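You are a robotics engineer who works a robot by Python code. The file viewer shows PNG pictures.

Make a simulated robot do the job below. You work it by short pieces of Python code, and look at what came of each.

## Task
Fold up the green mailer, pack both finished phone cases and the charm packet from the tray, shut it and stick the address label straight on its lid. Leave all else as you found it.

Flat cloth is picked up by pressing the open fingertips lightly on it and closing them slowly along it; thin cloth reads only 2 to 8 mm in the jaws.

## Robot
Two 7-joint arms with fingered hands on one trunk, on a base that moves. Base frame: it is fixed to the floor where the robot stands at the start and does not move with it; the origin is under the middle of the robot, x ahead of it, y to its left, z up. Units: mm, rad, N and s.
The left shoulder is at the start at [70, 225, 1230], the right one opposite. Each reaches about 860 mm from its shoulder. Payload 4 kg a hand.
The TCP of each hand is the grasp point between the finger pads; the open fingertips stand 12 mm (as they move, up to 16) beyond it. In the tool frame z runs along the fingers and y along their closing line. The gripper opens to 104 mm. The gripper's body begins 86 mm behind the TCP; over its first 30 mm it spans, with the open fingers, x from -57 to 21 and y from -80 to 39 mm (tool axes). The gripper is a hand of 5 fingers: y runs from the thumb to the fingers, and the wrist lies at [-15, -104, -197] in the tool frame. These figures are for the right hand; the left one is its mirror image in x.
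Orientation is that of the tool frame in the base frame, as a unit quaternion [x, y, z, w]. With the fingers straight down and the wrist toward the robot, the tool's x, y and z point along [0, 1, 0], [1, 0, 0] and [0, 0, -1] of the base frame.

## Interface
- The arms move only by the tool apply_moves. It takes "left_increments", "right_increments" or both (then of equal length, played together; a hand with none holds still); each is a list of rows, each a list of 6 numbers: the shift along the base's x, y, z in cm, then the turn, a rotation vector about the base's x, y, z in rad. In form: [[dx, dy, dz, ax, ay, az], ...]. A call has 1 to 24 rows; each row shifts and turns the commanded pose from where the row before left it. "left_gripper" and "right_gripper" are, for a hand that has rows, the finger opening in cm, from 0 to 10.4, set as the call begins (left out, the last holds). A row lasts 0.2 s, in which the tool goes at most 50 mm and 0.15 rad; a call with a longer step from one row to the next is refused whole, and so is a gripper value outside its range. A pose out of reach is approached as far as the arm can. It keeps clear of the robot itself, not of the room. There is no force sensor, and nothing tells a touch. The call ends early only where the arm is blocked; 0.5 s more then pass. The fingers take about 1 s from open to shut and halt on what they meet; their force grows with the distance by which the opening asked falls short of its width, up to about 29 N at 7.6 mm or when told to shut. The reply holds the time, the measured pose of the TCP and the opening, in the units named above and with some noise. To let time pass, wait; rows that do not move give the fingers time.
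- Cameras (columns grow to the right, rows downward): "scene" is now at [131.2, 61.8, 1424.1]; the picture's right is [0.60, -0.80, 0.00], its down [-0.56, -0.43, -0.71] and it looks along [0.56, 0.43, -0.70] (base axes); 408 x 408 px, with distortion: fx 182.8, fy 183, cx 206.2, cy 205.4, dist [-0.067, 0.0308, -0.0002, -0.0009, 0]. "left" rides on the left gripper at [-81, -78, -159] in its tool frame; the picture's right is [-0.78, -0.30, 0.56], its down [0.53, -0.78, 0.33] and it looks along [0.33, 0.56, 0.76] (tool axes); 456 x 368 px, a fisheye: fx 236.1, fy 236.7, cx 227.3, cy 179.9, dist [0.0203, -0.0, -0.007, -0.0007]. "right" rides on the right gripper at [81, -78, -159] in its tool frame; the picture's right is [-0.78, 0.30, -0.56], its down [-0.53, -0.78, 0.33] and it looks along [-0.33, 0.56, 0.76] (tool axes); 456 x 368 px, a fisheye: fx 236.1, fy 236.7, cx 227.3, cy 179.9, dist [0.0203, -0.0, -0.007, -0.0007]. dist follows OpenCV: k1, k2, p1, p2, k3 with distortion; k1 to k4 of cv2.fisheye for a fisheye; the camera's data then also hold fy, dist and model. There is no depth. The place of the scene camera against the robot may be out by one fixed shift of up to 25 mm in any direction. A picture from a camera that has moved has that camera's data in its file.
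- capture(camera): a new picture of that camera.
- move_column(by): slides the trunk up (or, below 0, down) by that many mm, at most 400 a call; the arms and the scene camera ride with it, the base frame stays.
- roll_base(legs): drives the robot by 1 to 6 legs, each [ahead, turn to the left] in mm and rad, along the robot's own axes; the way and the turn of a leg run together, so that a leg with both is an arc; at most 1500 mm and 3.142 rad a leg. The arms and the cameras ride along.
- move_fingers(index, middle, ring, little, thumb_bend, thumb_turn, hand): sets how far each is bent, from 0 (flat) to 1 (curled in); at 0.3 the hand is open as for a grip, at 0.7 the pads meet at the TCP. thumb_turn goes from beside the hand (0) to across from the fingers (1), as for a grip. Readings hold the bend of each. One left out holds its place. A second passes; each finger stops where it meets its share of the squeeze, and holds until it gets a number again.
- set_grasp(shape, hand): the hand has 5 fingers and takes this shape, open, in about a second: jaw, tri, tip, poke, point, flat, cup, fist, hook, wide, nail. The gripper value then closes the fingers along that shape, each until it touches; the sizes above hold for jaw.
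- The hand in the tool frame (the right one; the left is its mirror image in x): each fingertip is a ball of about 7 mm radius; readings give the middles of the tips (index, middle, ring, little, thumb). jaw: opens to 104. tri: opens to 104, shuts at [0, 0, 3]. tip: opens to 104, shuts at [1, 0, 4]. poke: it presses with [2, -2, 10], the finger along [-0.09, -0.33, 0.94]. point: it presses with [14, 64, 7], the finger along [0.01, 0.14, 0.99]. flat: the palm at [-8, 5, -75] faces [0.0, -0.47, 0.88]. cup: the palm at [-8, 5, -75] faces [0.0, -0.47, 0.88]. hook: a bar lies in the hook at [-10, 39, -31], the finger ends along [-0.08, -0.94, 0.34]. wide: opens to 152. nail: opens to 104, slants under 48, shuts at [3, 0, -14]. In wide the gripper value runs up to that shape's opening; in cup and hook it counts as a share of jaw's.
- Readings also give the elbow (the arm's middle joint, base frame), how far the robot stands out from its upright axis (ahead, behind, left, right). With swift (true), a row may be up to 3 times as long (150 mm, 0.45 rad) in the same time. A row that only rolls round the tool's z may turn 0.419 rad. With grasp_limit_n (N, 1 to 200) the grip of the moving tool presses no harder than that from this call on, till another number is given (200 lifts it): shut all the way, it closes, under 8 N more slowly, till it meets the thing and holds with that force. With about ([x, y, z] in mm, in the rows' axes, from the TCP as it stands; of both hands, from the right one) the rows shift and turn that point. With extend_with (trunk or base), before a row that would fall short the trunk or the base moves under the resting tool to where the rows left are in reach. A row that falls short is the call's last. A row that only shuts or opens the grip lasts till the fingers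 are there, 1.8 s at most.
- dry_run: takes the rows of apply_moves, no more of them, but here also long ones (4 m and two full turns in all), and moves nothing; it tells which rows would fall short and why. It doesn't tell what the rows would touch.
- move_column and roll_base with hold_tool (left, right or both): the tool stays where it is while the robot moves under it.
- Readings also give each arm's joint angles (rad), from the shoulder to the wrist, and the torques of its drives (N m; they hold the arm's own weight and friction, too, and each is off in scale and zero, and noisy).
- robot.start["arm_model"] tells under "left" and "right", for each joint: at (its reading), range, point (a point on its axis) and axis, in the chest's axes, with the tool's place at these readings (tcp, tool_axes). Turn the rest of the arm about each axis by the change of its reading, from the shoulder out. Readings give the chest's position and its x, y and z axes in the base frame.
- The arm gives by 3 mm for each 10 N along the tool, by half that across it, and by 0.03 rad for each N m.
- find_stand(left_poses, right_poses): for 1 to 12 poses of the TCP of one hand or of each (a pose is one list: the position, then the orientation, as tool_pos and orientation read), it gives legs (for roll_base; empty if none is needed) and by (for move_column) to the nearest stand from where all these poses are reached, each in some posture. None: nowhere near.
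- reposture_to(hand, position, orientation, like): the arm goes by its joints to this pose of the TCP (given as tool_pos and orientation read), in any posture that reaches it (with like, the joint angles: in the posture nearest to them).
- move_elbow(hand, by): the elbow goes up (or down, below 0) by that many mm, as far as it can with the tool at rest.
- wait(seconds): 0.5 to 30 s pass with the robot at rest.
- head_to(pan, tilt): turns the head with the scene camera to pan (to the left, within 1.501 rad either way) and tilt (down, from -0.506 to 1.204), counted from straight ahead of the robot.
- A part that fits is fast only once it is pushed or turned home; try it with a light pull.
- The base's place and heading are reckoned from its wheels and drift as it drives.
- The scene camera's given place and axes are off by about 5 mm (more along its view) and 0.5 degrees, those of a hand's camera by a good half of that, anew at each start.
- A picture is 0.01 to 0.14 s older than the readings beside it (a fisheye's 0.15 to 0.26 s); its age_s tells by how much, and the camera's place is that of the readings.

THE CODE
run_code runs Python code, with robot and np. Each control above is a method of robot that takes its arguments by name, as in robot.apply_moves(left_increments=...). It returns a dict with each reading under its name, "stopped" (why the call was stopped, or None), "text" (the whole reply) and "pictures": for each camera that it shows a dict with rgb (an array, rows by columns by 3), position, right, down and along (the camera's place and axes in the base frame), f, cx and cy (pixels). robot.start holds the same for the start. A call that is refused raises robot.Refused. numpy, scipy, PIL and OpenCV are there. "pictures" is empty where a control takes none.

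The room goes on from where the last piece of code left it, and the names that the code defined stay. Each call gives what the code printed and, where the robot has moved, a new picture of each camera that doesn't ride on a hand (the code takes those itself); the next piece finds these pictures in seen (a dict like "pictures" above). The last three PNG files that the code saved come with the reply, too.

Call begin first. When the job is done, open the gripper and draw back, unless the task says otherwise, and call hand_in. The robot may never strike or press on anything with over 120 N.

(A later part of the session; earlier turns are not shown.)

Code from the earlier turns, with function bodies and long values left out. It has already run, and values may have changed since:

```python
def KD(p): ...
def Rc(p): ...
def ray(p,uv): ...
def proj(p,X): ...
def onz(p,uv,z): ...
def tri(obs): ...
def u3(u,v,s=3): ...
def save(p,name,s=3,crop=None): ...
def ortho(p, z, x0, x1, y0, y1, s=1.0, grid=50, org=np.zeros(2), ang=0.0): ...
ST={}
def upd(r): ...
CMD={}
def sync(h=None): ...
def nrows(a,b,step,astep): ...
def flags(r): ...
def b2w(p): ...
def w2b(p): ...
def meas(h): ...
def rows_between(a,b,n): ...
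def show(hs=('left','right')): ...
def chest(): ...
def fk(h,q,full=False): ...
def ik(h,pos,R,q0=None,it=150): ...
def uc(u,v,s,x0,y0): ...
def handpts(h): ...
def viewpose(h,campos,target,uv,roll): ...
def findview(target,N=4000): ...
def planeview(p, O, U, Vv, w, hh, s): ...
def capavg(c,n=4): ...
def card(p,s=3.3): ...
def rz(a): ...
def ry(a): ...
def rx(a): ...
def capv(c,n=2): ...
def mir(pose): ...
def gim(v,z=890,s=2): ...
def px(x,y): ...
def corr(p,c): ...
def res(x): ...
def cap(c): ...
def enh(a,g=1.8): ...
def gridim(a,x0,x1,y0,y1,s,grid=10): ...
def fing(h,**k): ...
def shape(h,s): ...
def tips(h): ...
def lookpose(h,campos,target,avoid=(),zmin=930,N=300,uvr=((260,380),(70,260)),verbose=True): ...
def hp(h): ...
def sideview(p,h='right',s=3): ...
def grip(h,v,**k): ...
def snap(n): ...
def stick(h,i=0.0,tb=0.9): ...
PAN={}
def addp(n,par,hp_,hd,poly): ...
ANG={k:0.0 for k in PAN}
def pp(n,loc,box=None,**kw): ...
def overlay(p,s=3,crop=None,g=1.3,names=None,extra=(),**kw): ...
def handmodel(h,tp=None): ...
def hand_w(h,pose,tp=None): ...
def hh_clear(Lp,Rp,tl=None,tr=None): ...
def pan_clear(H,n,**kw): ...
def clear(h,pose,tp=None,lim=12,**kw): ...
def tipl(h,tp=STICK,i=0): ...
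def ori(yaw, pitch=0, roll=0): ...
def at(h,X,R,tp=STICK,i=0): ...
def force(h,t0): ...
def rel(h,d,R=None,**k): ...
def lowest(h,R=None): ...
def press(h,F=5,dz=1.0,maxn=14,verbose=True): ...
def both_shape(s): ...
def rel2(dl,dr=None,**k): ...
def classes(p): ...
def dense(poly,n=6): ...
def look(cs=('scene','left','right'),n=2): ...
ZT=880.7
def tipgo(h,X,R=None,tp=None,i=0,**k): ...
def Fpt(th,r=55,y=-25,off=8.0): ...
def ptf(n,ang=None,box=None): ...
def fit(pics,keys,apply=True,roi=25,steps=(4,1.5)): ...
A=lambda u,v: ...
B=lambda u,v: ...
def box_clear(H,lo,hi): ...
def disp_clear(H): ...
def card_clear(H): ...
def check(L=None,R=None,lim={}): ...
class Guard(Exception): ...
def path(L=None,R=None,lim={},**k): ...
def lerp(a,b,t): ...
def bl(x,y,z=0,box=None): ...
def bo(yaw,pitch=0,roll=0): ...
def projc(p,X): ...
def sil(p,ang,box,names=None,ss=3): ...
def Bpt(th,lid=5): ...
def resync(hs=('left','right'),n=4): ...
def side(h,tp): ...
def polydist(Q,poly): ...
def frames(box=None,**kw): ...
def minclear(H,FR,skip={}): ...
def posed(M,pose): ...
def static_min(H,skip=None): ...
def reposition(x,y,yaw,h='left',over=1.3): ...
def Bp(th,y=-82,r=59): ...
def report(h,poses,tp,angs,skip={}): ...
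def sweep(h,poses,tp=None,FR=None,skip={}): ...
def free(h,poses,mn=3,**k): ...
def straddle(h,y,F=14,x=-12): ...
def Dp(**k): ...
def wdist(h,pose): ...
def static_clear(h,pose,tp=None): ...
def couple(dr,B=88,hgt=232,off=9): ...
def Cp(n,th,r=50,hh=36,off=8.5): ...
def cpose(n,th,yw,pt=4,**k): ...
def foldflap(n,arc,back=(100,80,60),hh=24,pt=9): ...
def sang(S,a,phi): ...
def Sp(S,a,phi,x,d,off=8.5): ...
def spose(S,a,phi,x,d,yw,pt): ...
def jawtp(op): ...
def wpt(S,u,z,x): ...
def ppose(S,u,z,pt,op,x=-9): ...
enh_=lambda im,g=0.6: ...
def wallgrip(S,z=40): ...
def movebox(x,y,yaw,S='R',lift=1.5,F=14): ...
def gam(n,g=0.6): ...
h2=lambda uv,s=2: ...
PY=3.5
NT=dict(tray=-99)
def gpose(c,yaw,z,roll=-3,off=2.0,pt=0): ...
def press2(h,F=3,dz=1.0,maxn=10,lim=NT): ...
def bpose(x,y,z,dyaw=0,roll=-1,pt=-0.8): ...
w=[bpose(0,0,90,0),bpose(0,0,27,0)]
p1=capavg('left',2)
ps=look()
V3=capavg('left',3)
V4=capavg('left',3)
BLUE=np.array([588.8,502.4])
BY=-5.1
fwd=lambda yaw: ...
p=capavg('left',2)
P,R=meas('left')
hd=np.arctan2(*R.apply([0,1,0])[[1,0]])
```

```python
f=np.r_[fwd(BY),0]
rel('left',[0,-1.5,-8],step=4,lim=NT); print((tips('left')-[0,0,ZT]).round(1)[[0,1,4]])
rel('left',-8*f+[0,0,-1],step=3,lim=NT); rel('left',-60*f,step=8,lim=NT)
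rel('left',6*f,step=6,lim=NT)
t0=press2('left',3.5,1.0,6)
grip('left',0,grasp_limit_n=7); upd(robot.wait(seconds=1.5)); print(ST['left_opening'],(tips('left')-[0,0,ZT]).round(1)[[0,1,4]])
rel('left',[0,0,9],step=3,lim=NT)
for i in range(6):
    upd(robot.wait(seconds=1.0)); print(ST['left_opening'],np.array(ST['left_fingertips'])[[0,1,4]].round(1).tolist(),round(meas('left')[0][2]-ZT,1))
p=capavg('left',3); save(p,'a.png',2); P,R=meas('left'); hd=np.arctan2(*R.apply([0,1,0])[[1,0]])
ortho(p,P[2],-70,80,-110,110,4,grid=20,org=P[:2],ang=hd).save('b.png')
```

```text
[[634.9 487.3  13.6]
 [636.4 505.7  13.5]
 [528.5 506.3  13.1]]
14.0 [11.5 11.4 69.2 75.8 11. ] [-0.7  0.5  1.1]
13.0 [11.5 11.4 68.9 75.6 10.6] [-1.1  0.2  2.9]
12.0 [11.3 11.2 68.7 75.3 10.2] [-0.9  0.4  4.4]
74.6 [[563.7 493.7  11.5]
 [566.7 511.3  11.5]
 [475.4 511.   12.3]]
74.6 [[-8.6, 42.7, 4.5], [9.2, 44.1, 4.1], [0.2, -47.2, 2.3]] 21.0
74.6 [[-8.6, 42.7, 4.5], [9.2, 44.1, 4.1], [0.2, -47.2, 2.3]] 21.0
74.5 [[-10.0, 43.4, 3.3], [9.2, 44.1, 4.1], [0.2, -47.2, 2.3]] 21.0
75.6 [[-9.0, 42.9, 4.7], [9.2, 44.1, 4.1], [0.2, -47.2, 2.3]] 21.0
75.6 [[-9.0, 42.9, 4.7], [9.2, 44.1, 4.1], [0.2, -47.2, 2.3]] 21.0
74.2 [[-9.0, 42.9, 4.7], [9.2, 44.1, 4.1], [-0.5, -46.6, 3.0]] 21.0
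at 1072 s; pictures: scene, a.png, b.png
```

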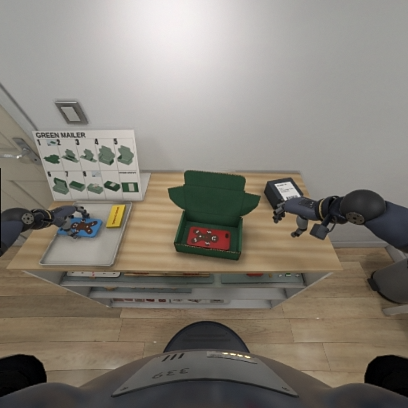

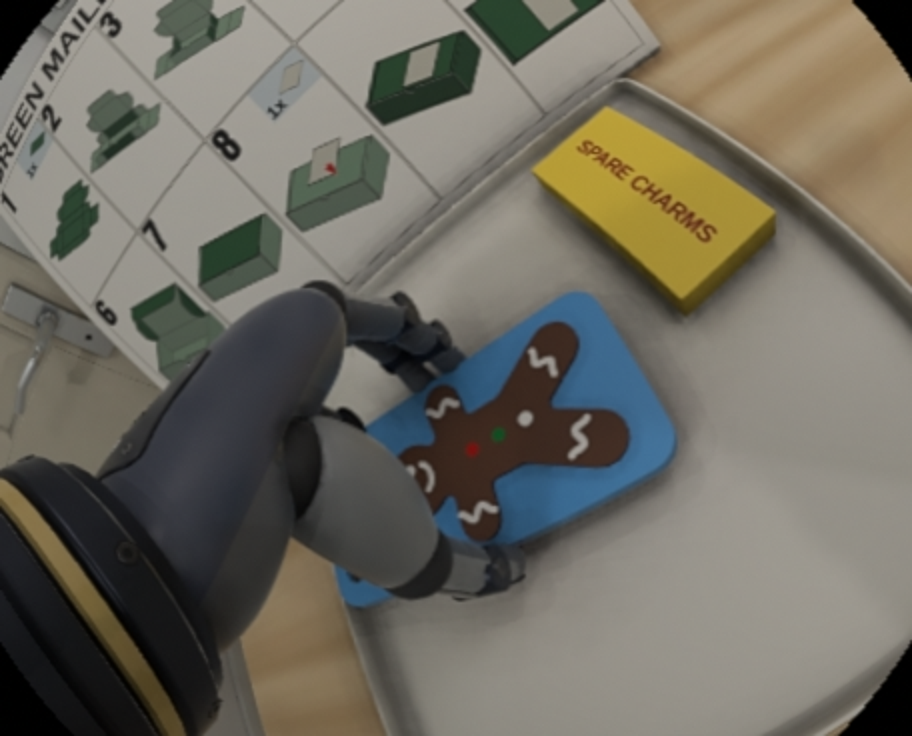

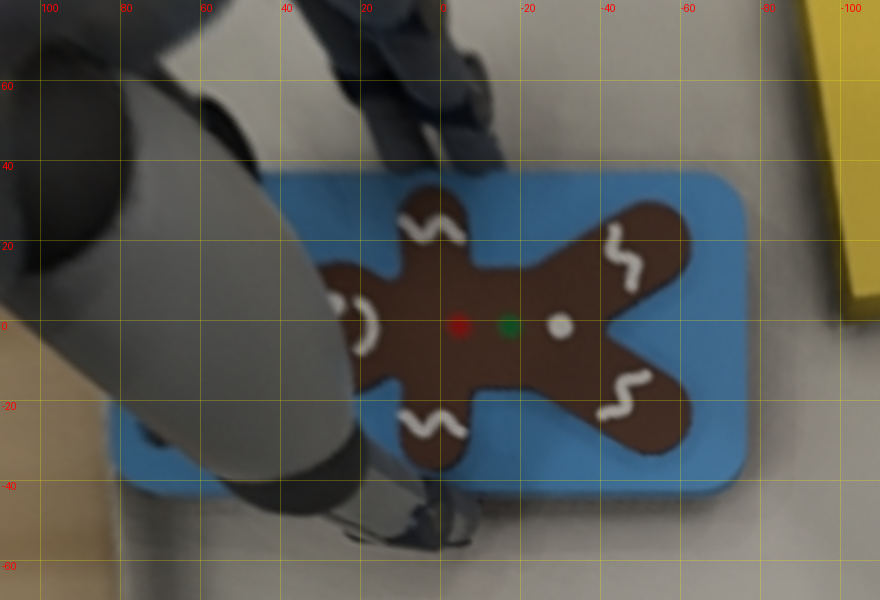

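```python
def bluept(p):
    im=p['rgb'].astype(float); m=((im[...,2]>im[...,0]+35)&(im[...,2]>90)); m[:120]=False; m[:,:200]=False; m[:,360:]=False
    v,u=np.nonzero(m); return len(u),round(u.mean(),2) if len(u) else None,round(v.mean(),2) if len(u) else None
print(bluept(p))
for d in ([-25,0,8],[0,-30,0],[-15,10,-6]):
    rel('left',d,step=15,lim=NT); upd(robot.wait(seconds=0.6)); print(bluept(capavg('left',2)),ST['left_opening'],np.array(ST['left_fingertips'])[[0,1,4]].round(1).tolist())
```

```text
(5625, np.float64(281.06), np.float64(209.62))
(5698, np.float64(280.72), np.float64(210.74)) 74.9 [[-9.0, 42.9, 4.7], [9.2, 44.1, 4.1], [-0.5, -46.6, 3.0]]
(5664, np.float64(280.83), np.float64(210.56)) 74.0 [[-8.9, 44.3, 4.2], [9.2, 44.1, 4.1], [-0.4, -45.2, 3.3]]
(5619, np.float64(281.11), np.float64(210.42)) 74.3 [[-8.4, 42.7, 4.0], [9.2, 44.1, 4.1], [0.0, -47.6, 3.3]]
at 1076 s; pictures: scene
```

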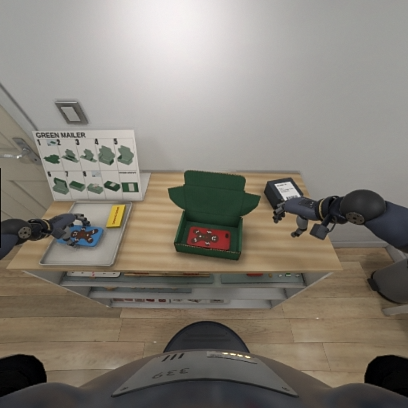

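```python
def held(h,lo):
    if ST[h+'_opening']<lo: raise Guard('lost grip %s'%ST[h+'_opening'])
rel('left',[-15,0,14],step=7,lim=NT); held('left',70)
for w,st in (([bpose(-45,380,34,3),bpose(-15,228,30,0)],15),([bpose(-12,228,88,0)],9),([bpose(-3,0,88,0)],16),([bpose(1,0,80,0),bpose(1,0,29,0)],10)):
    free('left',w,step=st,astep=0.05,lim=NT); held('left',70); print(ST['left_opening'],bluept(cap('left')))
t0=press2('left',2.8,1.0,10)
p1=capavg('left',2); held('left',70)
grip('left',8.7,grasp_limit_n=200); upd(robot.wait(seconds=0.6)); print(ST['left_opening'])
rel('left',[0,0,20],step=7); path(L=[bpose(-5,0,100,-1.5)],step=15)
ps=look()
save(p1,'a.png',2); overlay(ps[1],2).save('b.png'); overlay(ps[2],2).save('c.png')
```

```text
73.4 (5370, np.float64(282.4), np.float64(208.08))
74.6 (5585, np.float64(280.58), np.float64(210.22))
72.9 (5401, np.float64(281.39), np.float64(209.0))
73.9 (4237, np.float64(288.84), np.float64(202.84))
30.6 [ 27.8  27.7  96.8 101.4  28.2] [-0.5  0.2  0.7]
29.6 [24.3 24.2 93.3 97.9 24.7] [-0.2  0.2  0.2]
28.6 [26.  25.9 95.  99.6 26.4] [-1.2  0.9  1.4]
27.6 [24.  23.9 93.  97.6 24. ] [-0.5  0.9  1. ]
26.6 [22.5 21.7 90.8 95.4 21.5] [-0.5  0.6  0.7]
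25.6 [21.2 20.4 89.5 94.1 20.2] [-0.5  0.9  0.7]
24.6 [21.3 20.5 89.6 94.2 20.3] [-0.2  0.4  0.6]
23.6 [21.1 20.3 89.4 94.  20.1] [-0.6  0.3  0.8]
22.6 [20.3 19.5 88.6 93.2 19.3] [-0.8  0.7  2.3]
21.6 [19.3 19.6 88.5 93.  20.1] [-1.1  1.   3.9]
85.1
at 1099 s; pictures: scene, a.png, b.png, c.png
```

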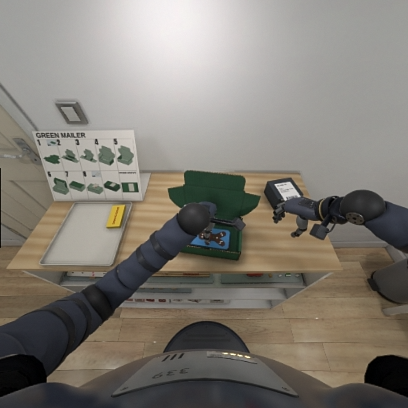

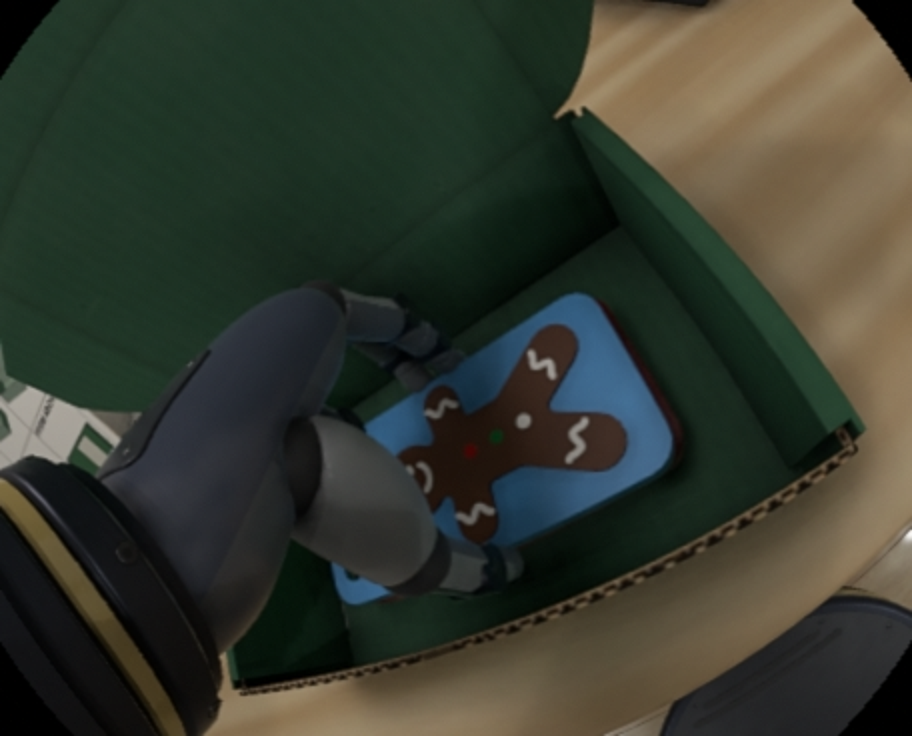

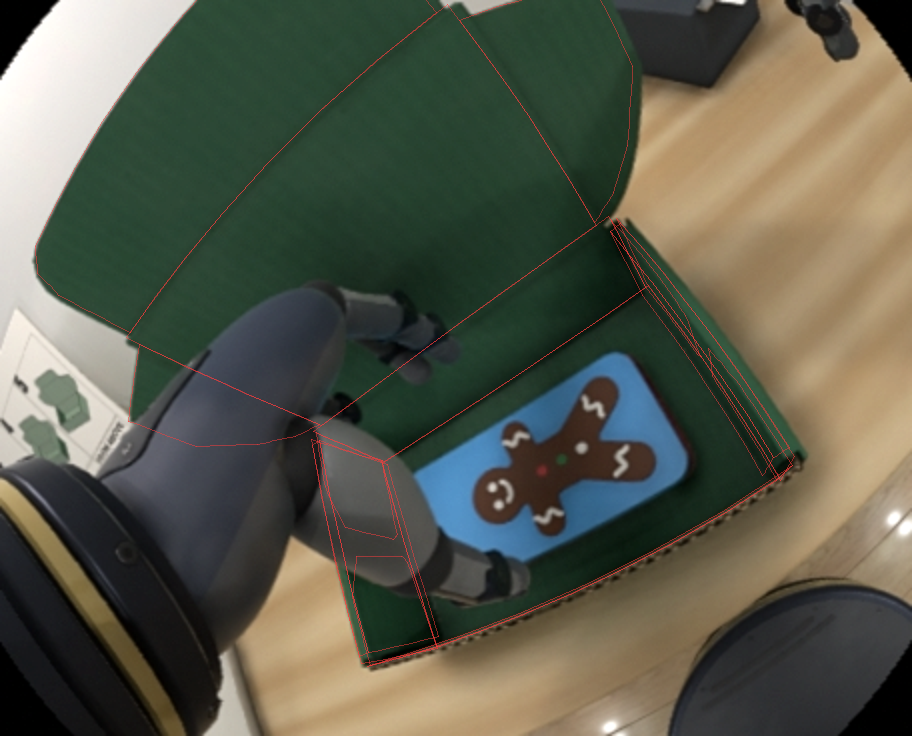

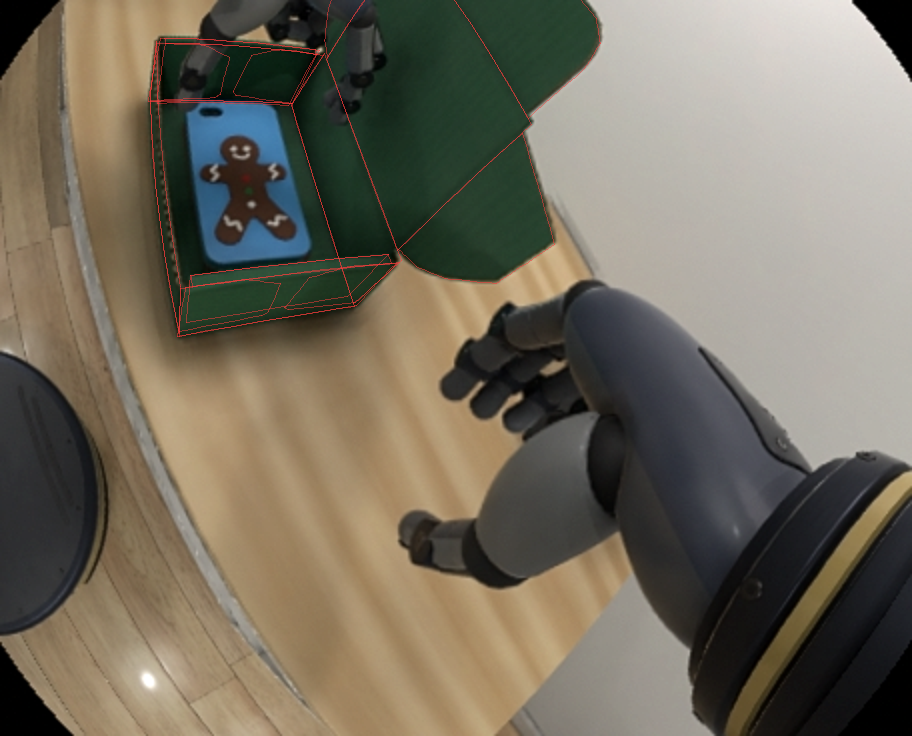

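```python
PK=np.array([577.6,375.3]); PH=PY-90
cen=PK-4.5*fwd(PH)
way=[bpose(-25,120,104,0),(np.array([500,290,985.]),ori(-45,0)),gpose(cen,PH,ZT+70,roll=0,pt=-0.5,off=0)]
print(sweep('left',way),check(L=way))
free('left',way,step=30,lg=6.8); show(['left'])
path(L=[gpose(cen,PH,ZT+29,roll=0,pt=-0.5,off=0)],step=15,lim=NT); upd(robot.wait(seconds=0.5))
p=capavg('left',2); save(p,'a.png',2)
print((tips('left')-[0,0,ZT]).round(1)[[0,1,4]],ST['left_opening'])
P,R=meas('left'); hd=np.arctan2(*R.apply([0,1,0])[[1,0]])
ortho(p,ZT+17.5,-70,80,-110,110,4,grid=20,org=P[:2],ang=hd).save('b.png'); print(np.array(ST['left_fingertips'])[[0,1,4]])
```

```text
(np.float64(23.0), 'lid', 19, 0, 1, 16) {}
left pos [574.9 381.4 952.9] err [-2.4  1.7  2.2] rerr [ 0.001  0.005 -0.003] open 65.9 q [0.888, 0.686, -0.616, 0.742, 1.539, -1.573, -1.705] elb [ 284.  419. 1191.]
[[570.6 339.7  27.1]
 [588.  340.1  27.2]
 [573.7 422.6  27.2]] 65.9
[[ -8.   40.1   3.7]
 [  9.4  40.8   3.5]
 [  0.  -42.4   3. ]]
at 1104 s; pictures: scene, a.png, b.png
```

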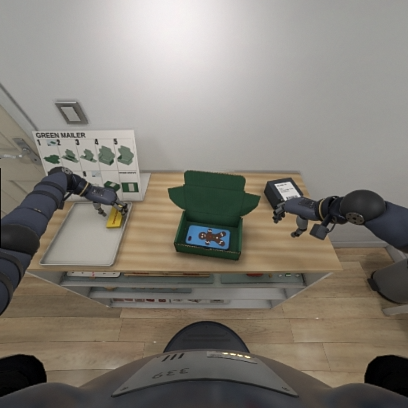

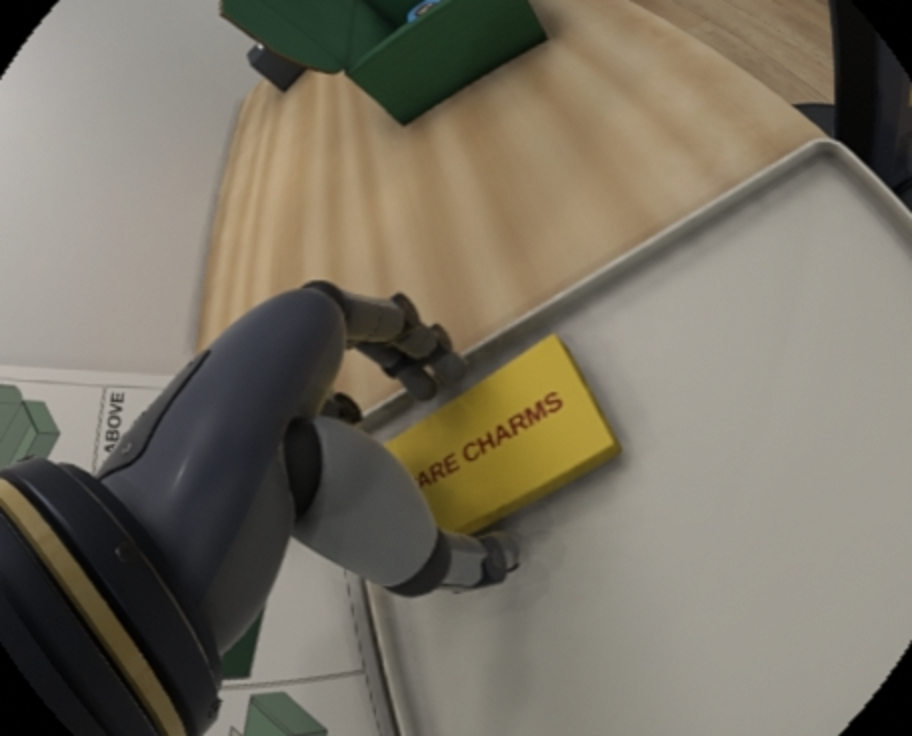

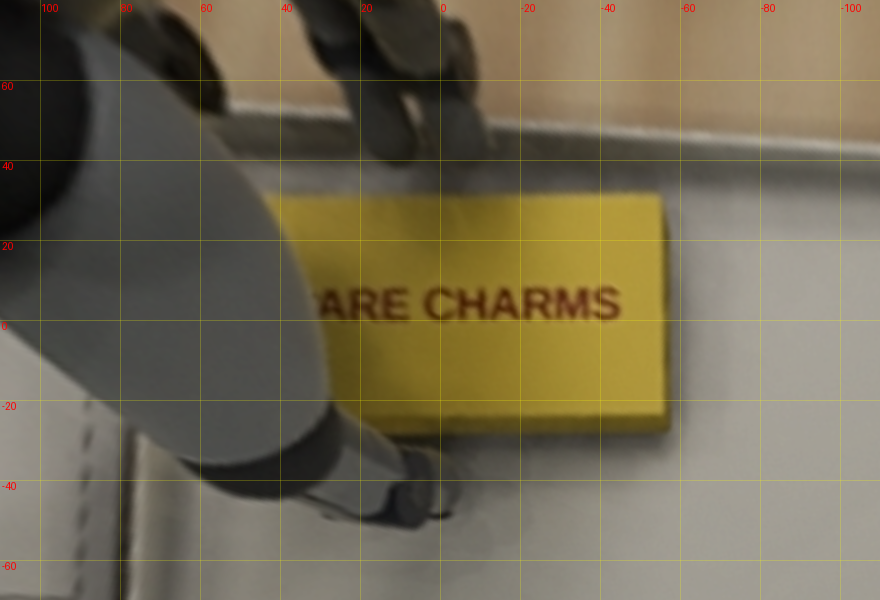

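```python
f=np.r_[fwd(PH),0]
rel('left',[0,0,-11.5],step=4,lim=NT); print((tips('left')-[0,0,ZT]).round(1)[[0,1,4]])
rel('left',-20*f,step=5,lim=NT); rel('left',5*f,lim=NT)
t0=press2('left',2.5,1.0,7); rel('left',[0,0,1.5],lim=NT)
grip('left',0,grasp_limit_n=8); upd(robot.wait(seconds=1.2)); print(ST['left_opening'],(tips('left')-[0,0,ZT]).round(1)[[0,1,4]])
rel('left',[0,0,9],step=3,lim=NT)
for i in range(3):
    upd(robot.wait(seconds=1.0)); print(ST['left_opening'],np.array(ST['left_fingertips'])[[0,1,4]].round(1).tolist(),round(meas('left')[0][2]-ZT,1))
p=capavg('left',3); save(p,'a.png',2); P,R=meas('left'); hd=np.arctan2(*R.apply([0,1,0])[[1,0]])
ortho(p,P[2]+3,-70,80,-110,110,4,grid=20,org=P[:2],ang=hd).save('b.png')
```

```text
[[570.  339.4  14. ]
 [587.4 339.8  14.1]
 [573.1 422.3  13.9]]
Traceback (most recent call last):
  File "code142", line 3, in <module>
    rel('left',-20*f,step=5,lim=NT); rel('left',5*f,lim=NT)
    ~~~^^^^^^^^^^^^^^^^^^^^^^^^^^^^
  File "code22", line 8, in rel
    return path(**{h[0].upper():[(CMD[h][0]+np.array(d,float),R)]},**k)
  File "code47", line 34, in path
    if w: raise Guard(str(w))
          ^^^^^^^^^^^^^^^^^^^
Guard: {('left', 'far'): (np.float64(-0.5), 0, 2, 2)}
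at 1105 s; pictures: scene
```

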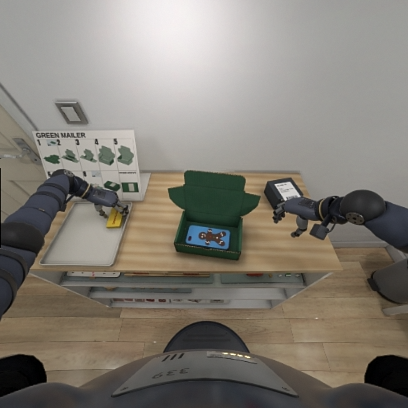

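```python
rel('left',[0,0,14],step=5,lim=NT)
r=upd(robot.move_column(by=-45,hold_tool='both')); show(); resync(); print(wdist('left',CMD['left']))
path(L=[gpose(cen,PH,ZT+29,roll=0,pt=-0.5,off=0)],step=15,lim=NT); upd(robot.wait(seconds=0.5))
p=capavg('left',2); print((tips('left')-[0,0,ZT]).round(1)[[0,1,4]],ST['left_opening'])
P,R=meas('left'); hd=np.arctan2(*R.apply([0,1,0])[[1,0]])
ortho(p,ZT+17.5,-70,80,-110,110,4,grid=20,org=P[:2],ang=hd).save('b.png')
```

```text
left pos [576.6 379.2 912.4] err [-0.7 -0.5  0.2] rerr [ 0.001  0.007 -0.001] open 65.9 q [0.895, 0.7, -0.628, 0.764, 1.555, -1.574, -1.684] elb [ 285.  424. 1144.]
right pos [ 439.5 -252.2 1030.8] err [-0.5 -2.2  0.8] rerr [ 0.001 -0.003 -0.003] open 50.0 q [0.483, 1.241, -0.59, 2.244, 1.141, -1.058, 0.25] elb [ 138. -536. 1199.]
608.0648600239298
[[571.4 340.4  26.6]
 [588.8 340.7  26.9]
 [574.5 423.2  26.6]] 65.9
at 1110 s; pictures: scene, b.png
```

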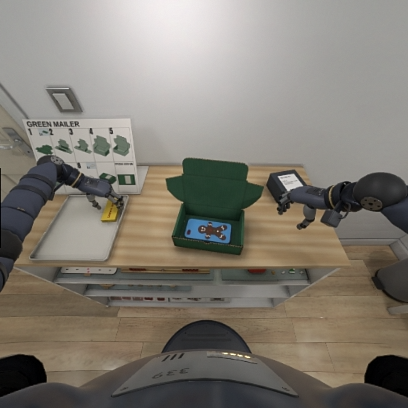

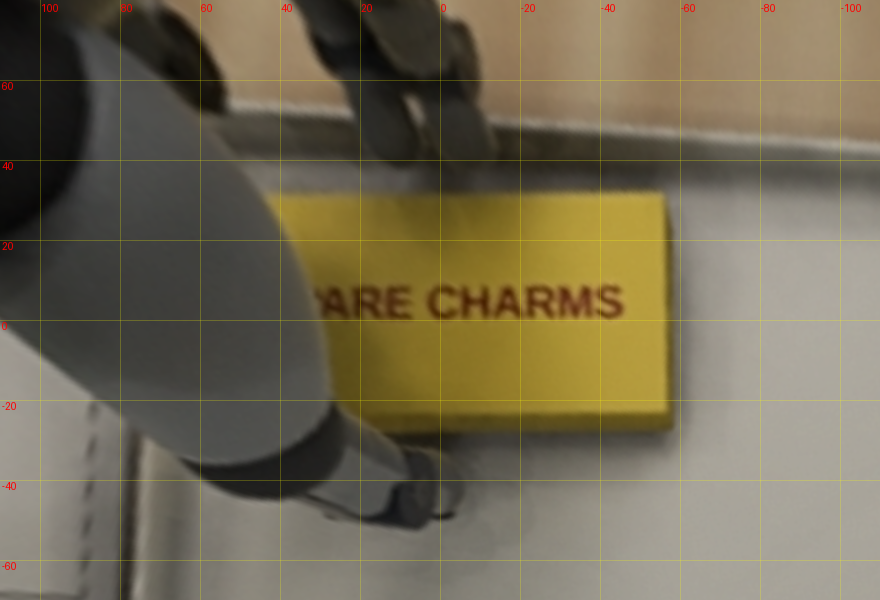

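```python
rel('left',[-0.7,-0.7,-12],step=4,lim=NT); print((tips('left')-[0,0,ZT]).round(1)[[0,1,4]])
rel('left',-16*f,step=5,lim=NT); rel('left',5*f,lim=NT)
t0=press2('left',2.5,1.0,7); rel('left',[0,0,1.5],lim=NT)
grip('left',0,grasp_limit_n=8); upd(robot.wait(seconds=1.2)); print(ST['left_opening'],(tips('left')-[0,0,ZT]).round(1)[[0,1,4]])
rel('left',[0,0,9],step=3,lim=NT)
for i in range(3):
    upd(robot.wait(seconds=1.0)); print(ST['left_opening'],np.array(ST['left_fingertips'])[[0,1,4]].round(1).tolist(),round(meas('left')[0][2]-ZT,1))
p=capavg('left',3); save(p,'a.png',2); P,R=meas('left'); hd=np.arctan2(*R.apply([0,1,0])[[1,0]])
ortho(p,P[2]+3,-70,80,-110,110,4,grid=20,org=P[:2],ang=hd).save('b.png')
```

```text
[[570.  339.7  13.2]
 [587.4 340.1  13.5]
 [573.1 422.6  13.2]]
16.0 [13.1 14.2 72.4 79.2 13.9] [-0.4  0.1  0.3]
15.0 [10.9 12.  70.3 77.1 11.7] [-0.2  0.4  0.8]
14.0 [10.7 11.8 70.  76.8 11.5] [0.2 0.1 0.2]
13.0 [10.5 11.6 70.  76.8 11.5] [-0.6  0.6  3.2]
48.7 [[567.9 361.4  11.8]
 [586.3 361.8  11.7]
 [572.8 427.3  11.6]]
48.5 [[-9.6, 30.5, 3.7], [8.8, 31.2, 3.9], [-0.8, -35.0, 3.4]] 23.5
48.5 [[-9.6, 30.5, 3.7], [8.8, 31.2, 3.9], [-0.8, -35.0, 3.4]] 23.5
48.5 [[-9.6, 30.5, 3.7], [8.8, 31.2, 3.9], [-0.8, -35.0, 3.4]] 23.5
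at 1121 s; pictures: scene, a.png, b.png
```

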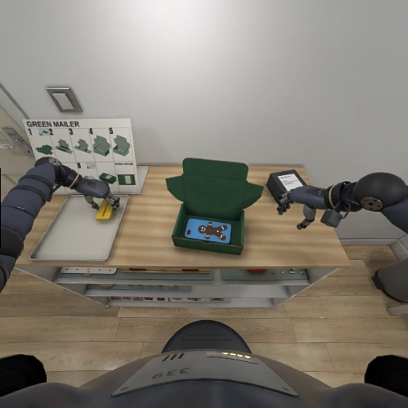

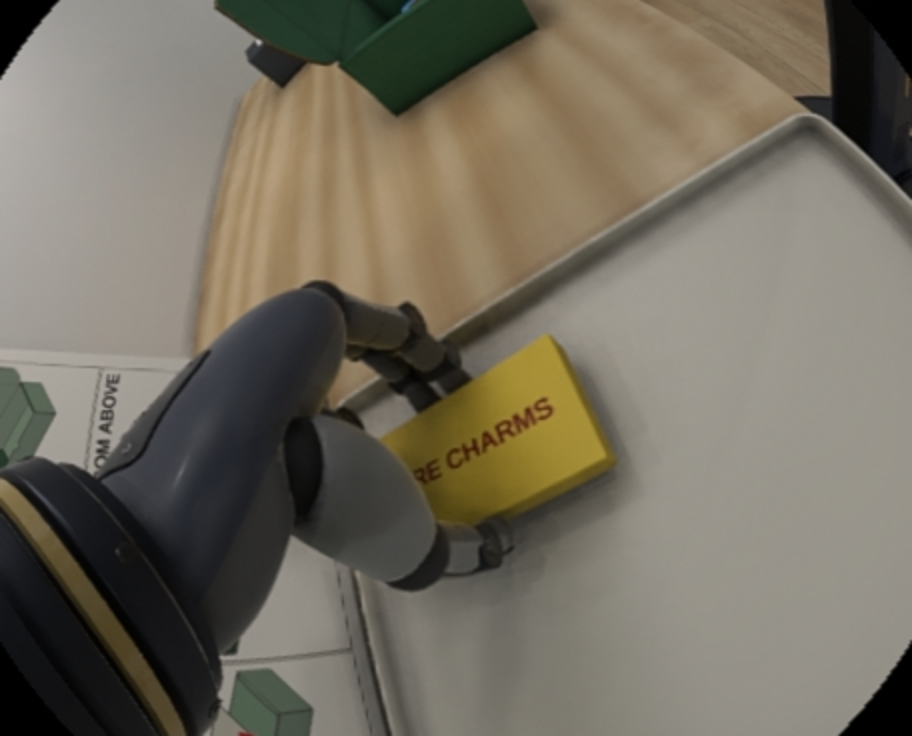

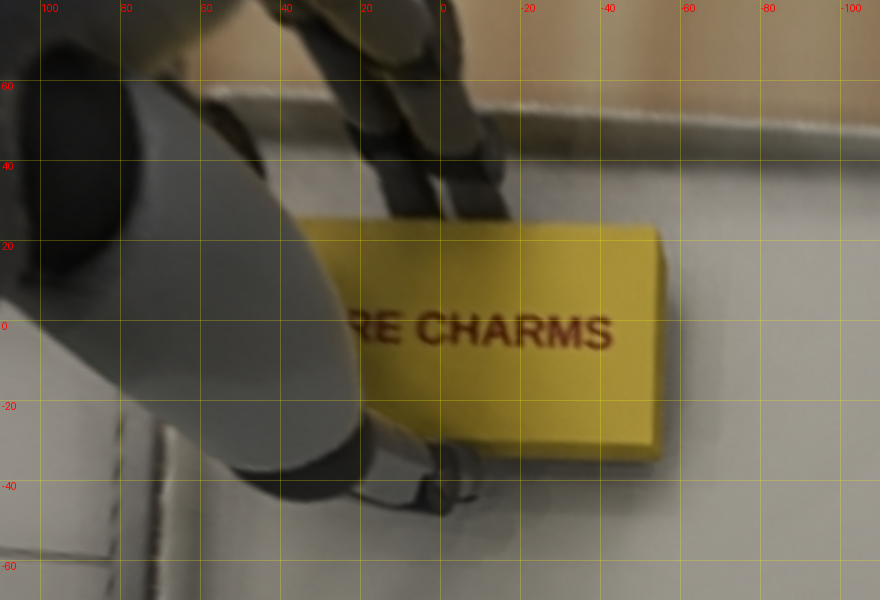

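```python
rel('left',[-10,0,20],step=7,lim=NT); held('left',45)
for w,st in (([(np.array([515,330,ZT+44.]),ori(-50,-0.5)),bpose(-15,225,38,0,0,-0.5)],15),([bpose(-12,222,92,0,0,-0.5)],10),([bpose(3,0,92,2,0,-0.5)],16),([bpose(8,0,80,2,0,-0.5),bpose(8,0,41,2,0,-0.5)],10)):
    free('left',w,step=st,astep=0.07,lim=NT); held('left',45); print(ST['left_opening'])
t0=press2('left',2.5,1.0,12)
p1=capavg('left',2); held('left',45)
grip('left',6.6,grasp_limit_n=200); upd(robot.wait(seconds=0.6)); print(ST['left_opening'])
rel('left',[0,0,20],step=7); path(L=[bpose(-5,0,104,-1.5)],step=15)
ps=look()
save(p1,'a.png',2); overlay(ps[1],2).save('b.png'); overlay(ps[2],2).save('c.png')
```

```text
48.3
48.6
48.6
48.6
42.6 [ 40.2  40.  109.8 114.   41.3] [-1.2  0.7  1.2]
41.6 [ 39.3  39.1 108.9 113.1  39.9] [-0.8  0.6  1.2]
40.6 [ 37.4  37.2 107.  111.2  38. ] [-0.7  0.3  0.8]
39.6 [ 37.   36.8 106.6 110.8  37.6] [-1.   0.4  1.1]
38.6 [ 35.3  35.1 104.9 109.1  35.9] [-1.   0.8  0.6]
37.6 [ 35.3  35.1 104.9 109.1  35.9] [-0.7  0.6  0.6]
36.6 [ 32.5  32.2 102.1 106.3  33.5] [ 0.1 -0.  -0.2]
35.6 [ 33.2  32.9 102.8 107.   33.8] [-0.1  0.1  0.1]
34.6 [ 32.8  32.4 102.2 106.4  33.3] [ 0.9 -0.   1.5]
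33.6 [ 32.6  32.2 102.  106.2  33.1] [-0.5  1.   5. ]
68.2
at 1145 s; pictures: scene, a.png, b.png, c.png
```

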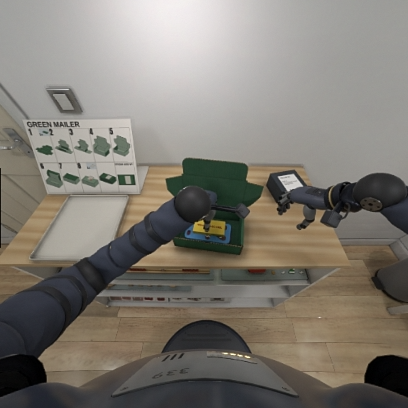

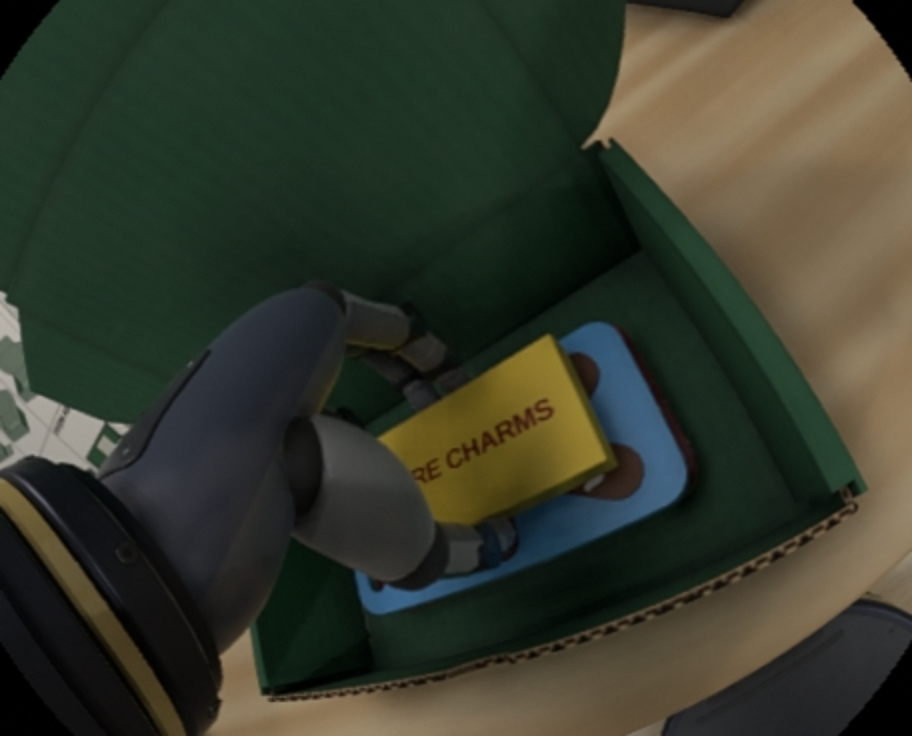

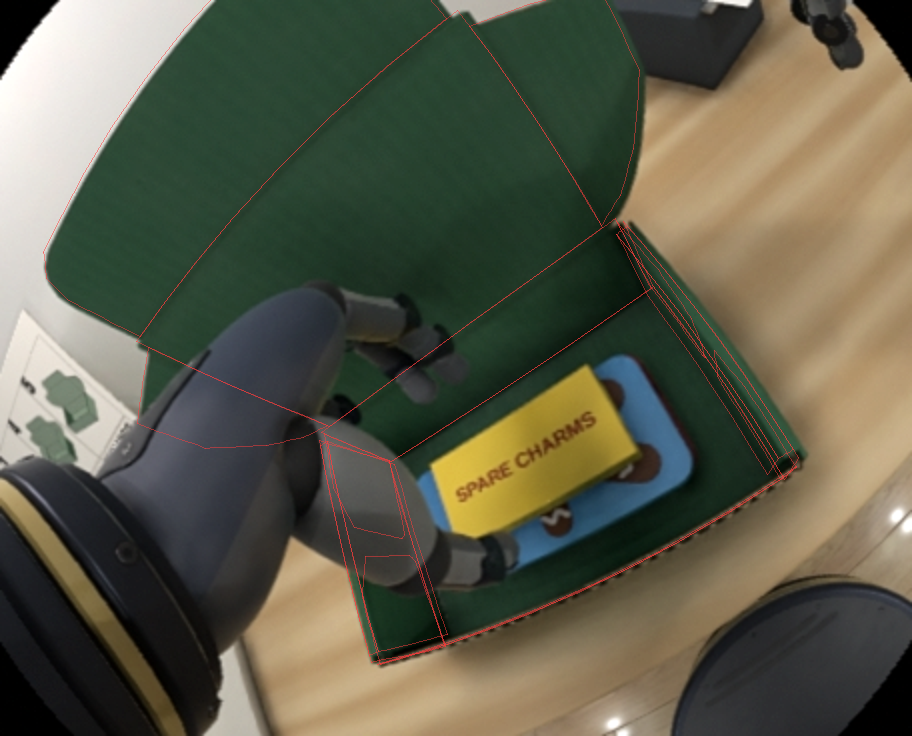

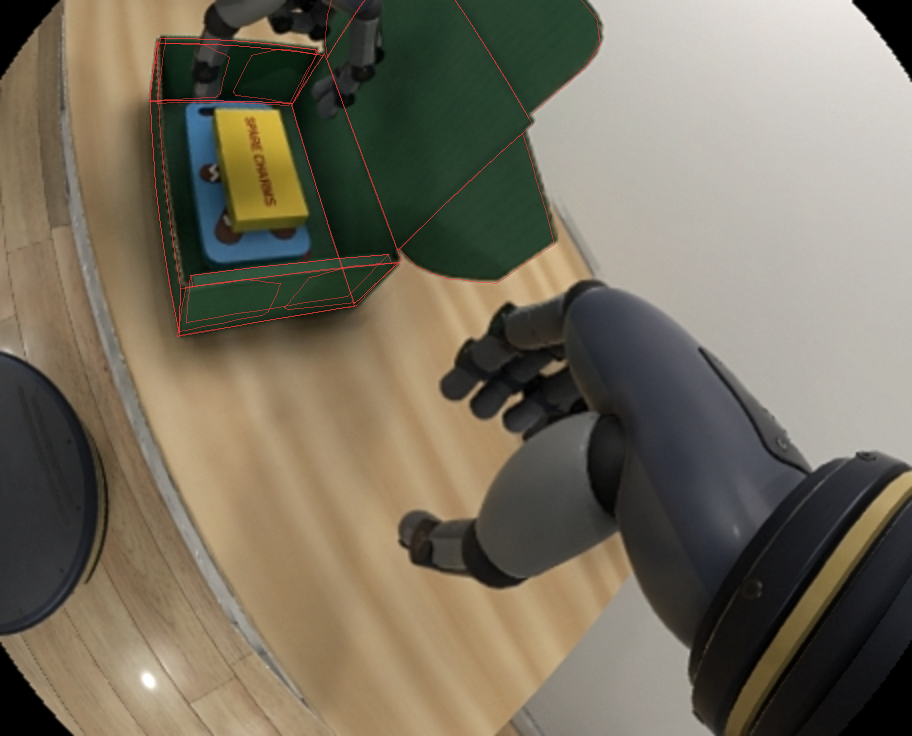

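```python
free('left',[bpose(-40,20,150,0,0,-10),bpose(-50,110,200,0,0,-25)],step=25)
upd(robot.wait(seconds=0.5)); ps=look()
fit([ps[0],ps[2]],['x','y','yaw','B','lid','T','DR','DL'])
TRI0=np.array([[9,7,3.7],[-9,7,3.7],[-24.8,-7.1,-55.3],[-36,-7.8,-62.2],[0,-8,3]],float)
def tpose(tau,lid,pt,r=46,y=0,dx=0):
    X=pp('T',[69+68+134+r,y,dx],T=tau,lid=lid); R=bo(0,pt)
    return (X-R.apply([0,0,3.3]),R)
l0=ANG['lid']
TS=[(0,l0,-8),(12,l0+2,-16),(25,l0+1,-24),(45,l0-1,-36),(65,l0-3,-48),(85,l0-5,-60),(100,l0-7,-69),(110,l0-8,-75)]
report('left',[tpose(*s) for s in TS],TRI0,[dict(T=s[0],lid=s[1]) for s in TS],skip={'T':list(range(0,200))[:len(handmodel('left',side('left',TRI0)))]})
print([round(wdist('left',tpose(*s))) for s in TS]); print(PAN['T']['p'],PAN['lid']['p'],PAN['T']['poly'])
overlay(ps[0],4,(120,140,300,290)).save('a.png'); overlay(ps[1],2).save('b.png')
```

```text
Traceback (most recent call last):
  File "code146", line 1, in <module>
    free('left',[bpose(-40,20,150,0,0,-10),bpose(-50,110,200,0,0,-25)],step=25)
    ~~~~^^^^^^^^^^^^^^^^^^^^^^^^^^^^^^^^^^^^^^^^^^^^^^^^^^^^^^^^^^^^^^^^^^^^^^^
  File "code67", line 14, in free
    return path(**{h[0].upper():poses},**k)
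  File "code47", line 34, in path
    if w: raise Guard(str(w))
          ^^^^^^^^^^^^^^^^^^^
Guard: {('left', 'near'): (np.float64(-10.6), 1, 9, 9)}
at 1145 s; pictures: none, as the robot has not moved
```

```python
free('left',[bpose(-30,10,112,0,0,-3)],step=25)
r=upd(robot.move_column(by=110)); resync(); print(chest()[0])
ps=look()
fit([ps[0],ps[2]],['x','y','yaw','B','lid','T','DR','DL'])
TRI0=np.array([[9,7,3.7],[-9,7,3.7],[-24.8,-7.1,-55.3],[-36,-7.8,-62.2],[0,-8,3]],float)
def tpose(tau,lid,pt,r=46,y=0,dx=0):
    X=pp('T',[69+68+134+r,y,dx],T=tau,lid=lid); R=bo(0,pt)
    return (X-R.apply([0,0,3.3]),R)
l0=ANG['lid']
TS=[(0,l0,-8),(12,l0+2,-16),(25,l0+1,-24),(45,l0-1,-36),(65,l0-3,-48),(85,l0-5,-60),(100,l0-7,-69),(110,l0-8,-75)]
report('left',[tpose(*s) for s in TS],TRI0,[dict(T=s[0],lid=s[1]) for s in TS],skip={'T':list(range(0,200))[:len(handmodel('left',side('left',TRI0)))]})
print([round(wdist('left',tpose(*s))) for s in TS]); print(PAN['T']['p'],PAN['lid']['p'],PAN['T']['poly'])
overlay(ps[0],4,(120,160,300,310)).save('a.png'); overlay(ps[1],2).save('b.png'); overlay(ps[2],2).save('c.png')
```

```text
resync left [ -0.6   1.2 111. ]
resync right [  0.4   1.3 110.4]
[   0.817   -3.345 1403.4  ]
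fit 2862 -> 2663 {'x': 477.9, 'y': -13.2, 'yaw': -0.148, 'B': 84.8, 'lid': 3.1, 'T': -1.1, 'DR': -13.7, 'DL': 3.9}
{'T': 0, 'lid': np.float64(3.1383308247602364)} pan 37.3 ('lid', 72) stat 241.1 hh 117 [ 1.11  0.32 -1.33  1.81  0.43 -1.47  1.22] 0.0
{'T': 12, 'lid': np.float64(5.138330824760237)} pan 38.1 ('lid', 72) stat 239.1 hh 114 [ 0.75  0.25 -1.05  1.93  0.04 -1.53  0.98] 0.0
{'T': 25, 'lid': np.float64(4.138330824760237)} pan 37.8 ('lid', 9) stat 235.1 hh 113 [ 0.6   0.25 -1.01  1.99 -0.2  -1.44  0.94] 0.0
{'T': 45, 'lid': np.float64(2.1383308247602364)} pan 37.1 ('lid', 9) stat 225.6 hh 128 [ 0.39  0.24 -0.98  2.02 -0.53 -1.21  0.96] 0.0
{'T': 65, 'lid': np.float64(0.1383308247602364)} pan 36.4 ('lid', 9) stat 212.8 hh 159 [ 0.29  0.29 -1.03  1.95 -0.89 -1.03  1.2 ] 0.0
{'T': 85, 'lid': np.float64(-1.8616691752397636)} pan 35.7 ('lid', 9) stat 181.4 hh 172 [ 0.25  0.3  -1.09  1.81 -1.3  -0.96  1.56] 0.0
{'T': 100, 'lid': np.float64(-3.8616691752397636)} pan 35.2 ('lid', 24) stat 135.2 hh 179 [ 0.32  0.31 -1.21  1.65 -1.54 -1.07  1.84] 0.0
{'T': 110, 'lid': np.float64(-4.861669175239763)} pan 33.9 ('lid', 9) stat 103.6 hh 186 [ 0.36  0.3  -1.28  1.52 -1.66 -1.16  2.  ] 0.0
[428, 397, 382, 376, 392, 427, 463, 491]
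[271.   0.   0.] [137.   0.   0.] [[271.  -96.5   0. ]
 [312.  -96.5   0. ]
 [326.  -91.    0. ]
 [332.5 -78.    0. ]
 [332.5  78.    0. ]
 [326.   91.    0. ]
 [312.   96.5   0. ]
 [271.   96.5   0. ]]
at 1149 s; pictures: scene, a.png, b.png, c.png
```

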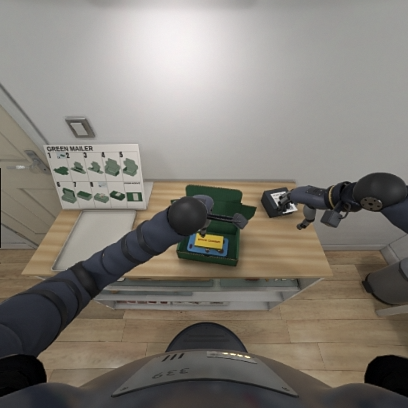

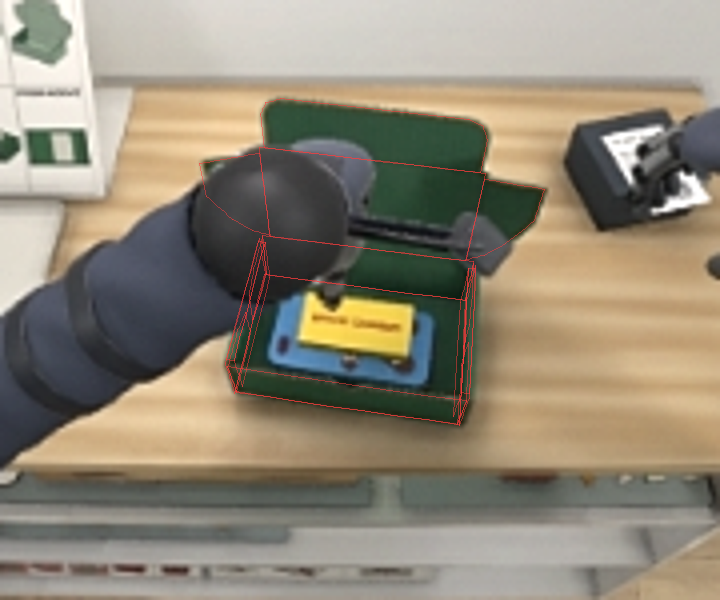

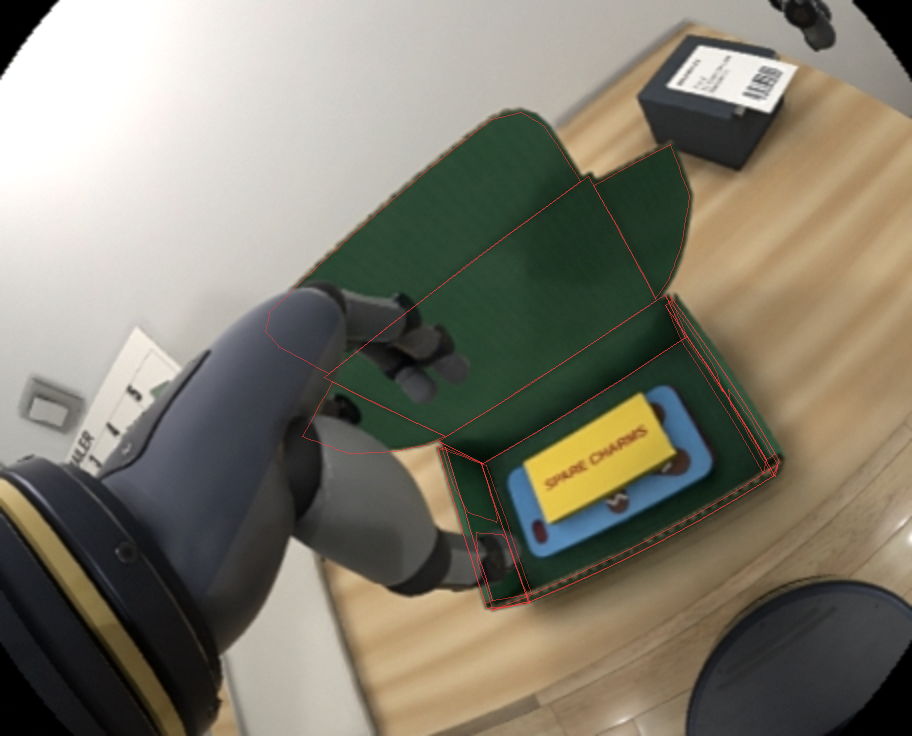

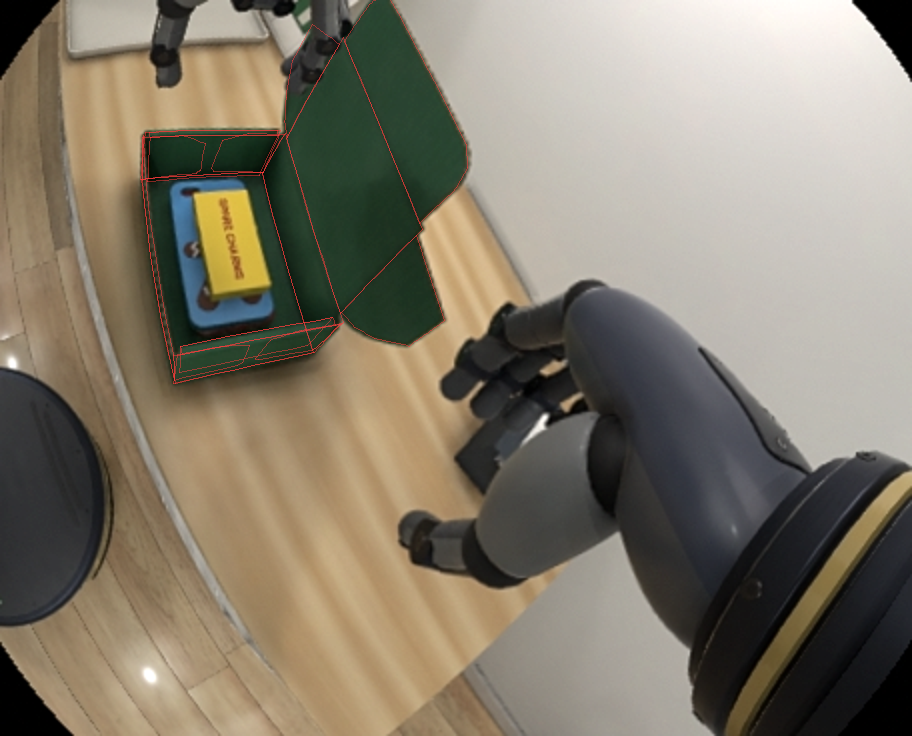

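```python
G=tpose(*TS[0])
free('left',[(np.r_[CMD['left'][0][:2],1175],bo(0,-8)),(G[0]+[-4,0,45],G[1])],step=25,lg=4.0)
free('left',[G],step=12)
grip('left',0,grasp_limit_n=10); upd(robot.wait(seconds=1.0)); print(ST['left_opening'],np.array(ST['left_fingertips'])[[0,1,4]])
tl=np.array(ST['left_joint torques'])
ps=look()
overlay(ps[1],2).save('b.png'); overlay(ps[2],2).save('c.png'); show(['left'])
```

```text
0.0 [[-10.7   5.1   5.5]
 [  8.5   5.9   2.5]
 [  0.1  -7.5   3. ]]
left pos [ 558.1  -25.7 1133. ] err [-0.1 -0.5  0.1] rerr [-0.002  0.003 -0.001] open 0.0 q [0.873, 0.23, -1.049, 1.805, 0.248, -1.555, 0.965] elb [ 329.  280. 1205.]
at 1156 s; pictures: scene, b.png, c.png
```

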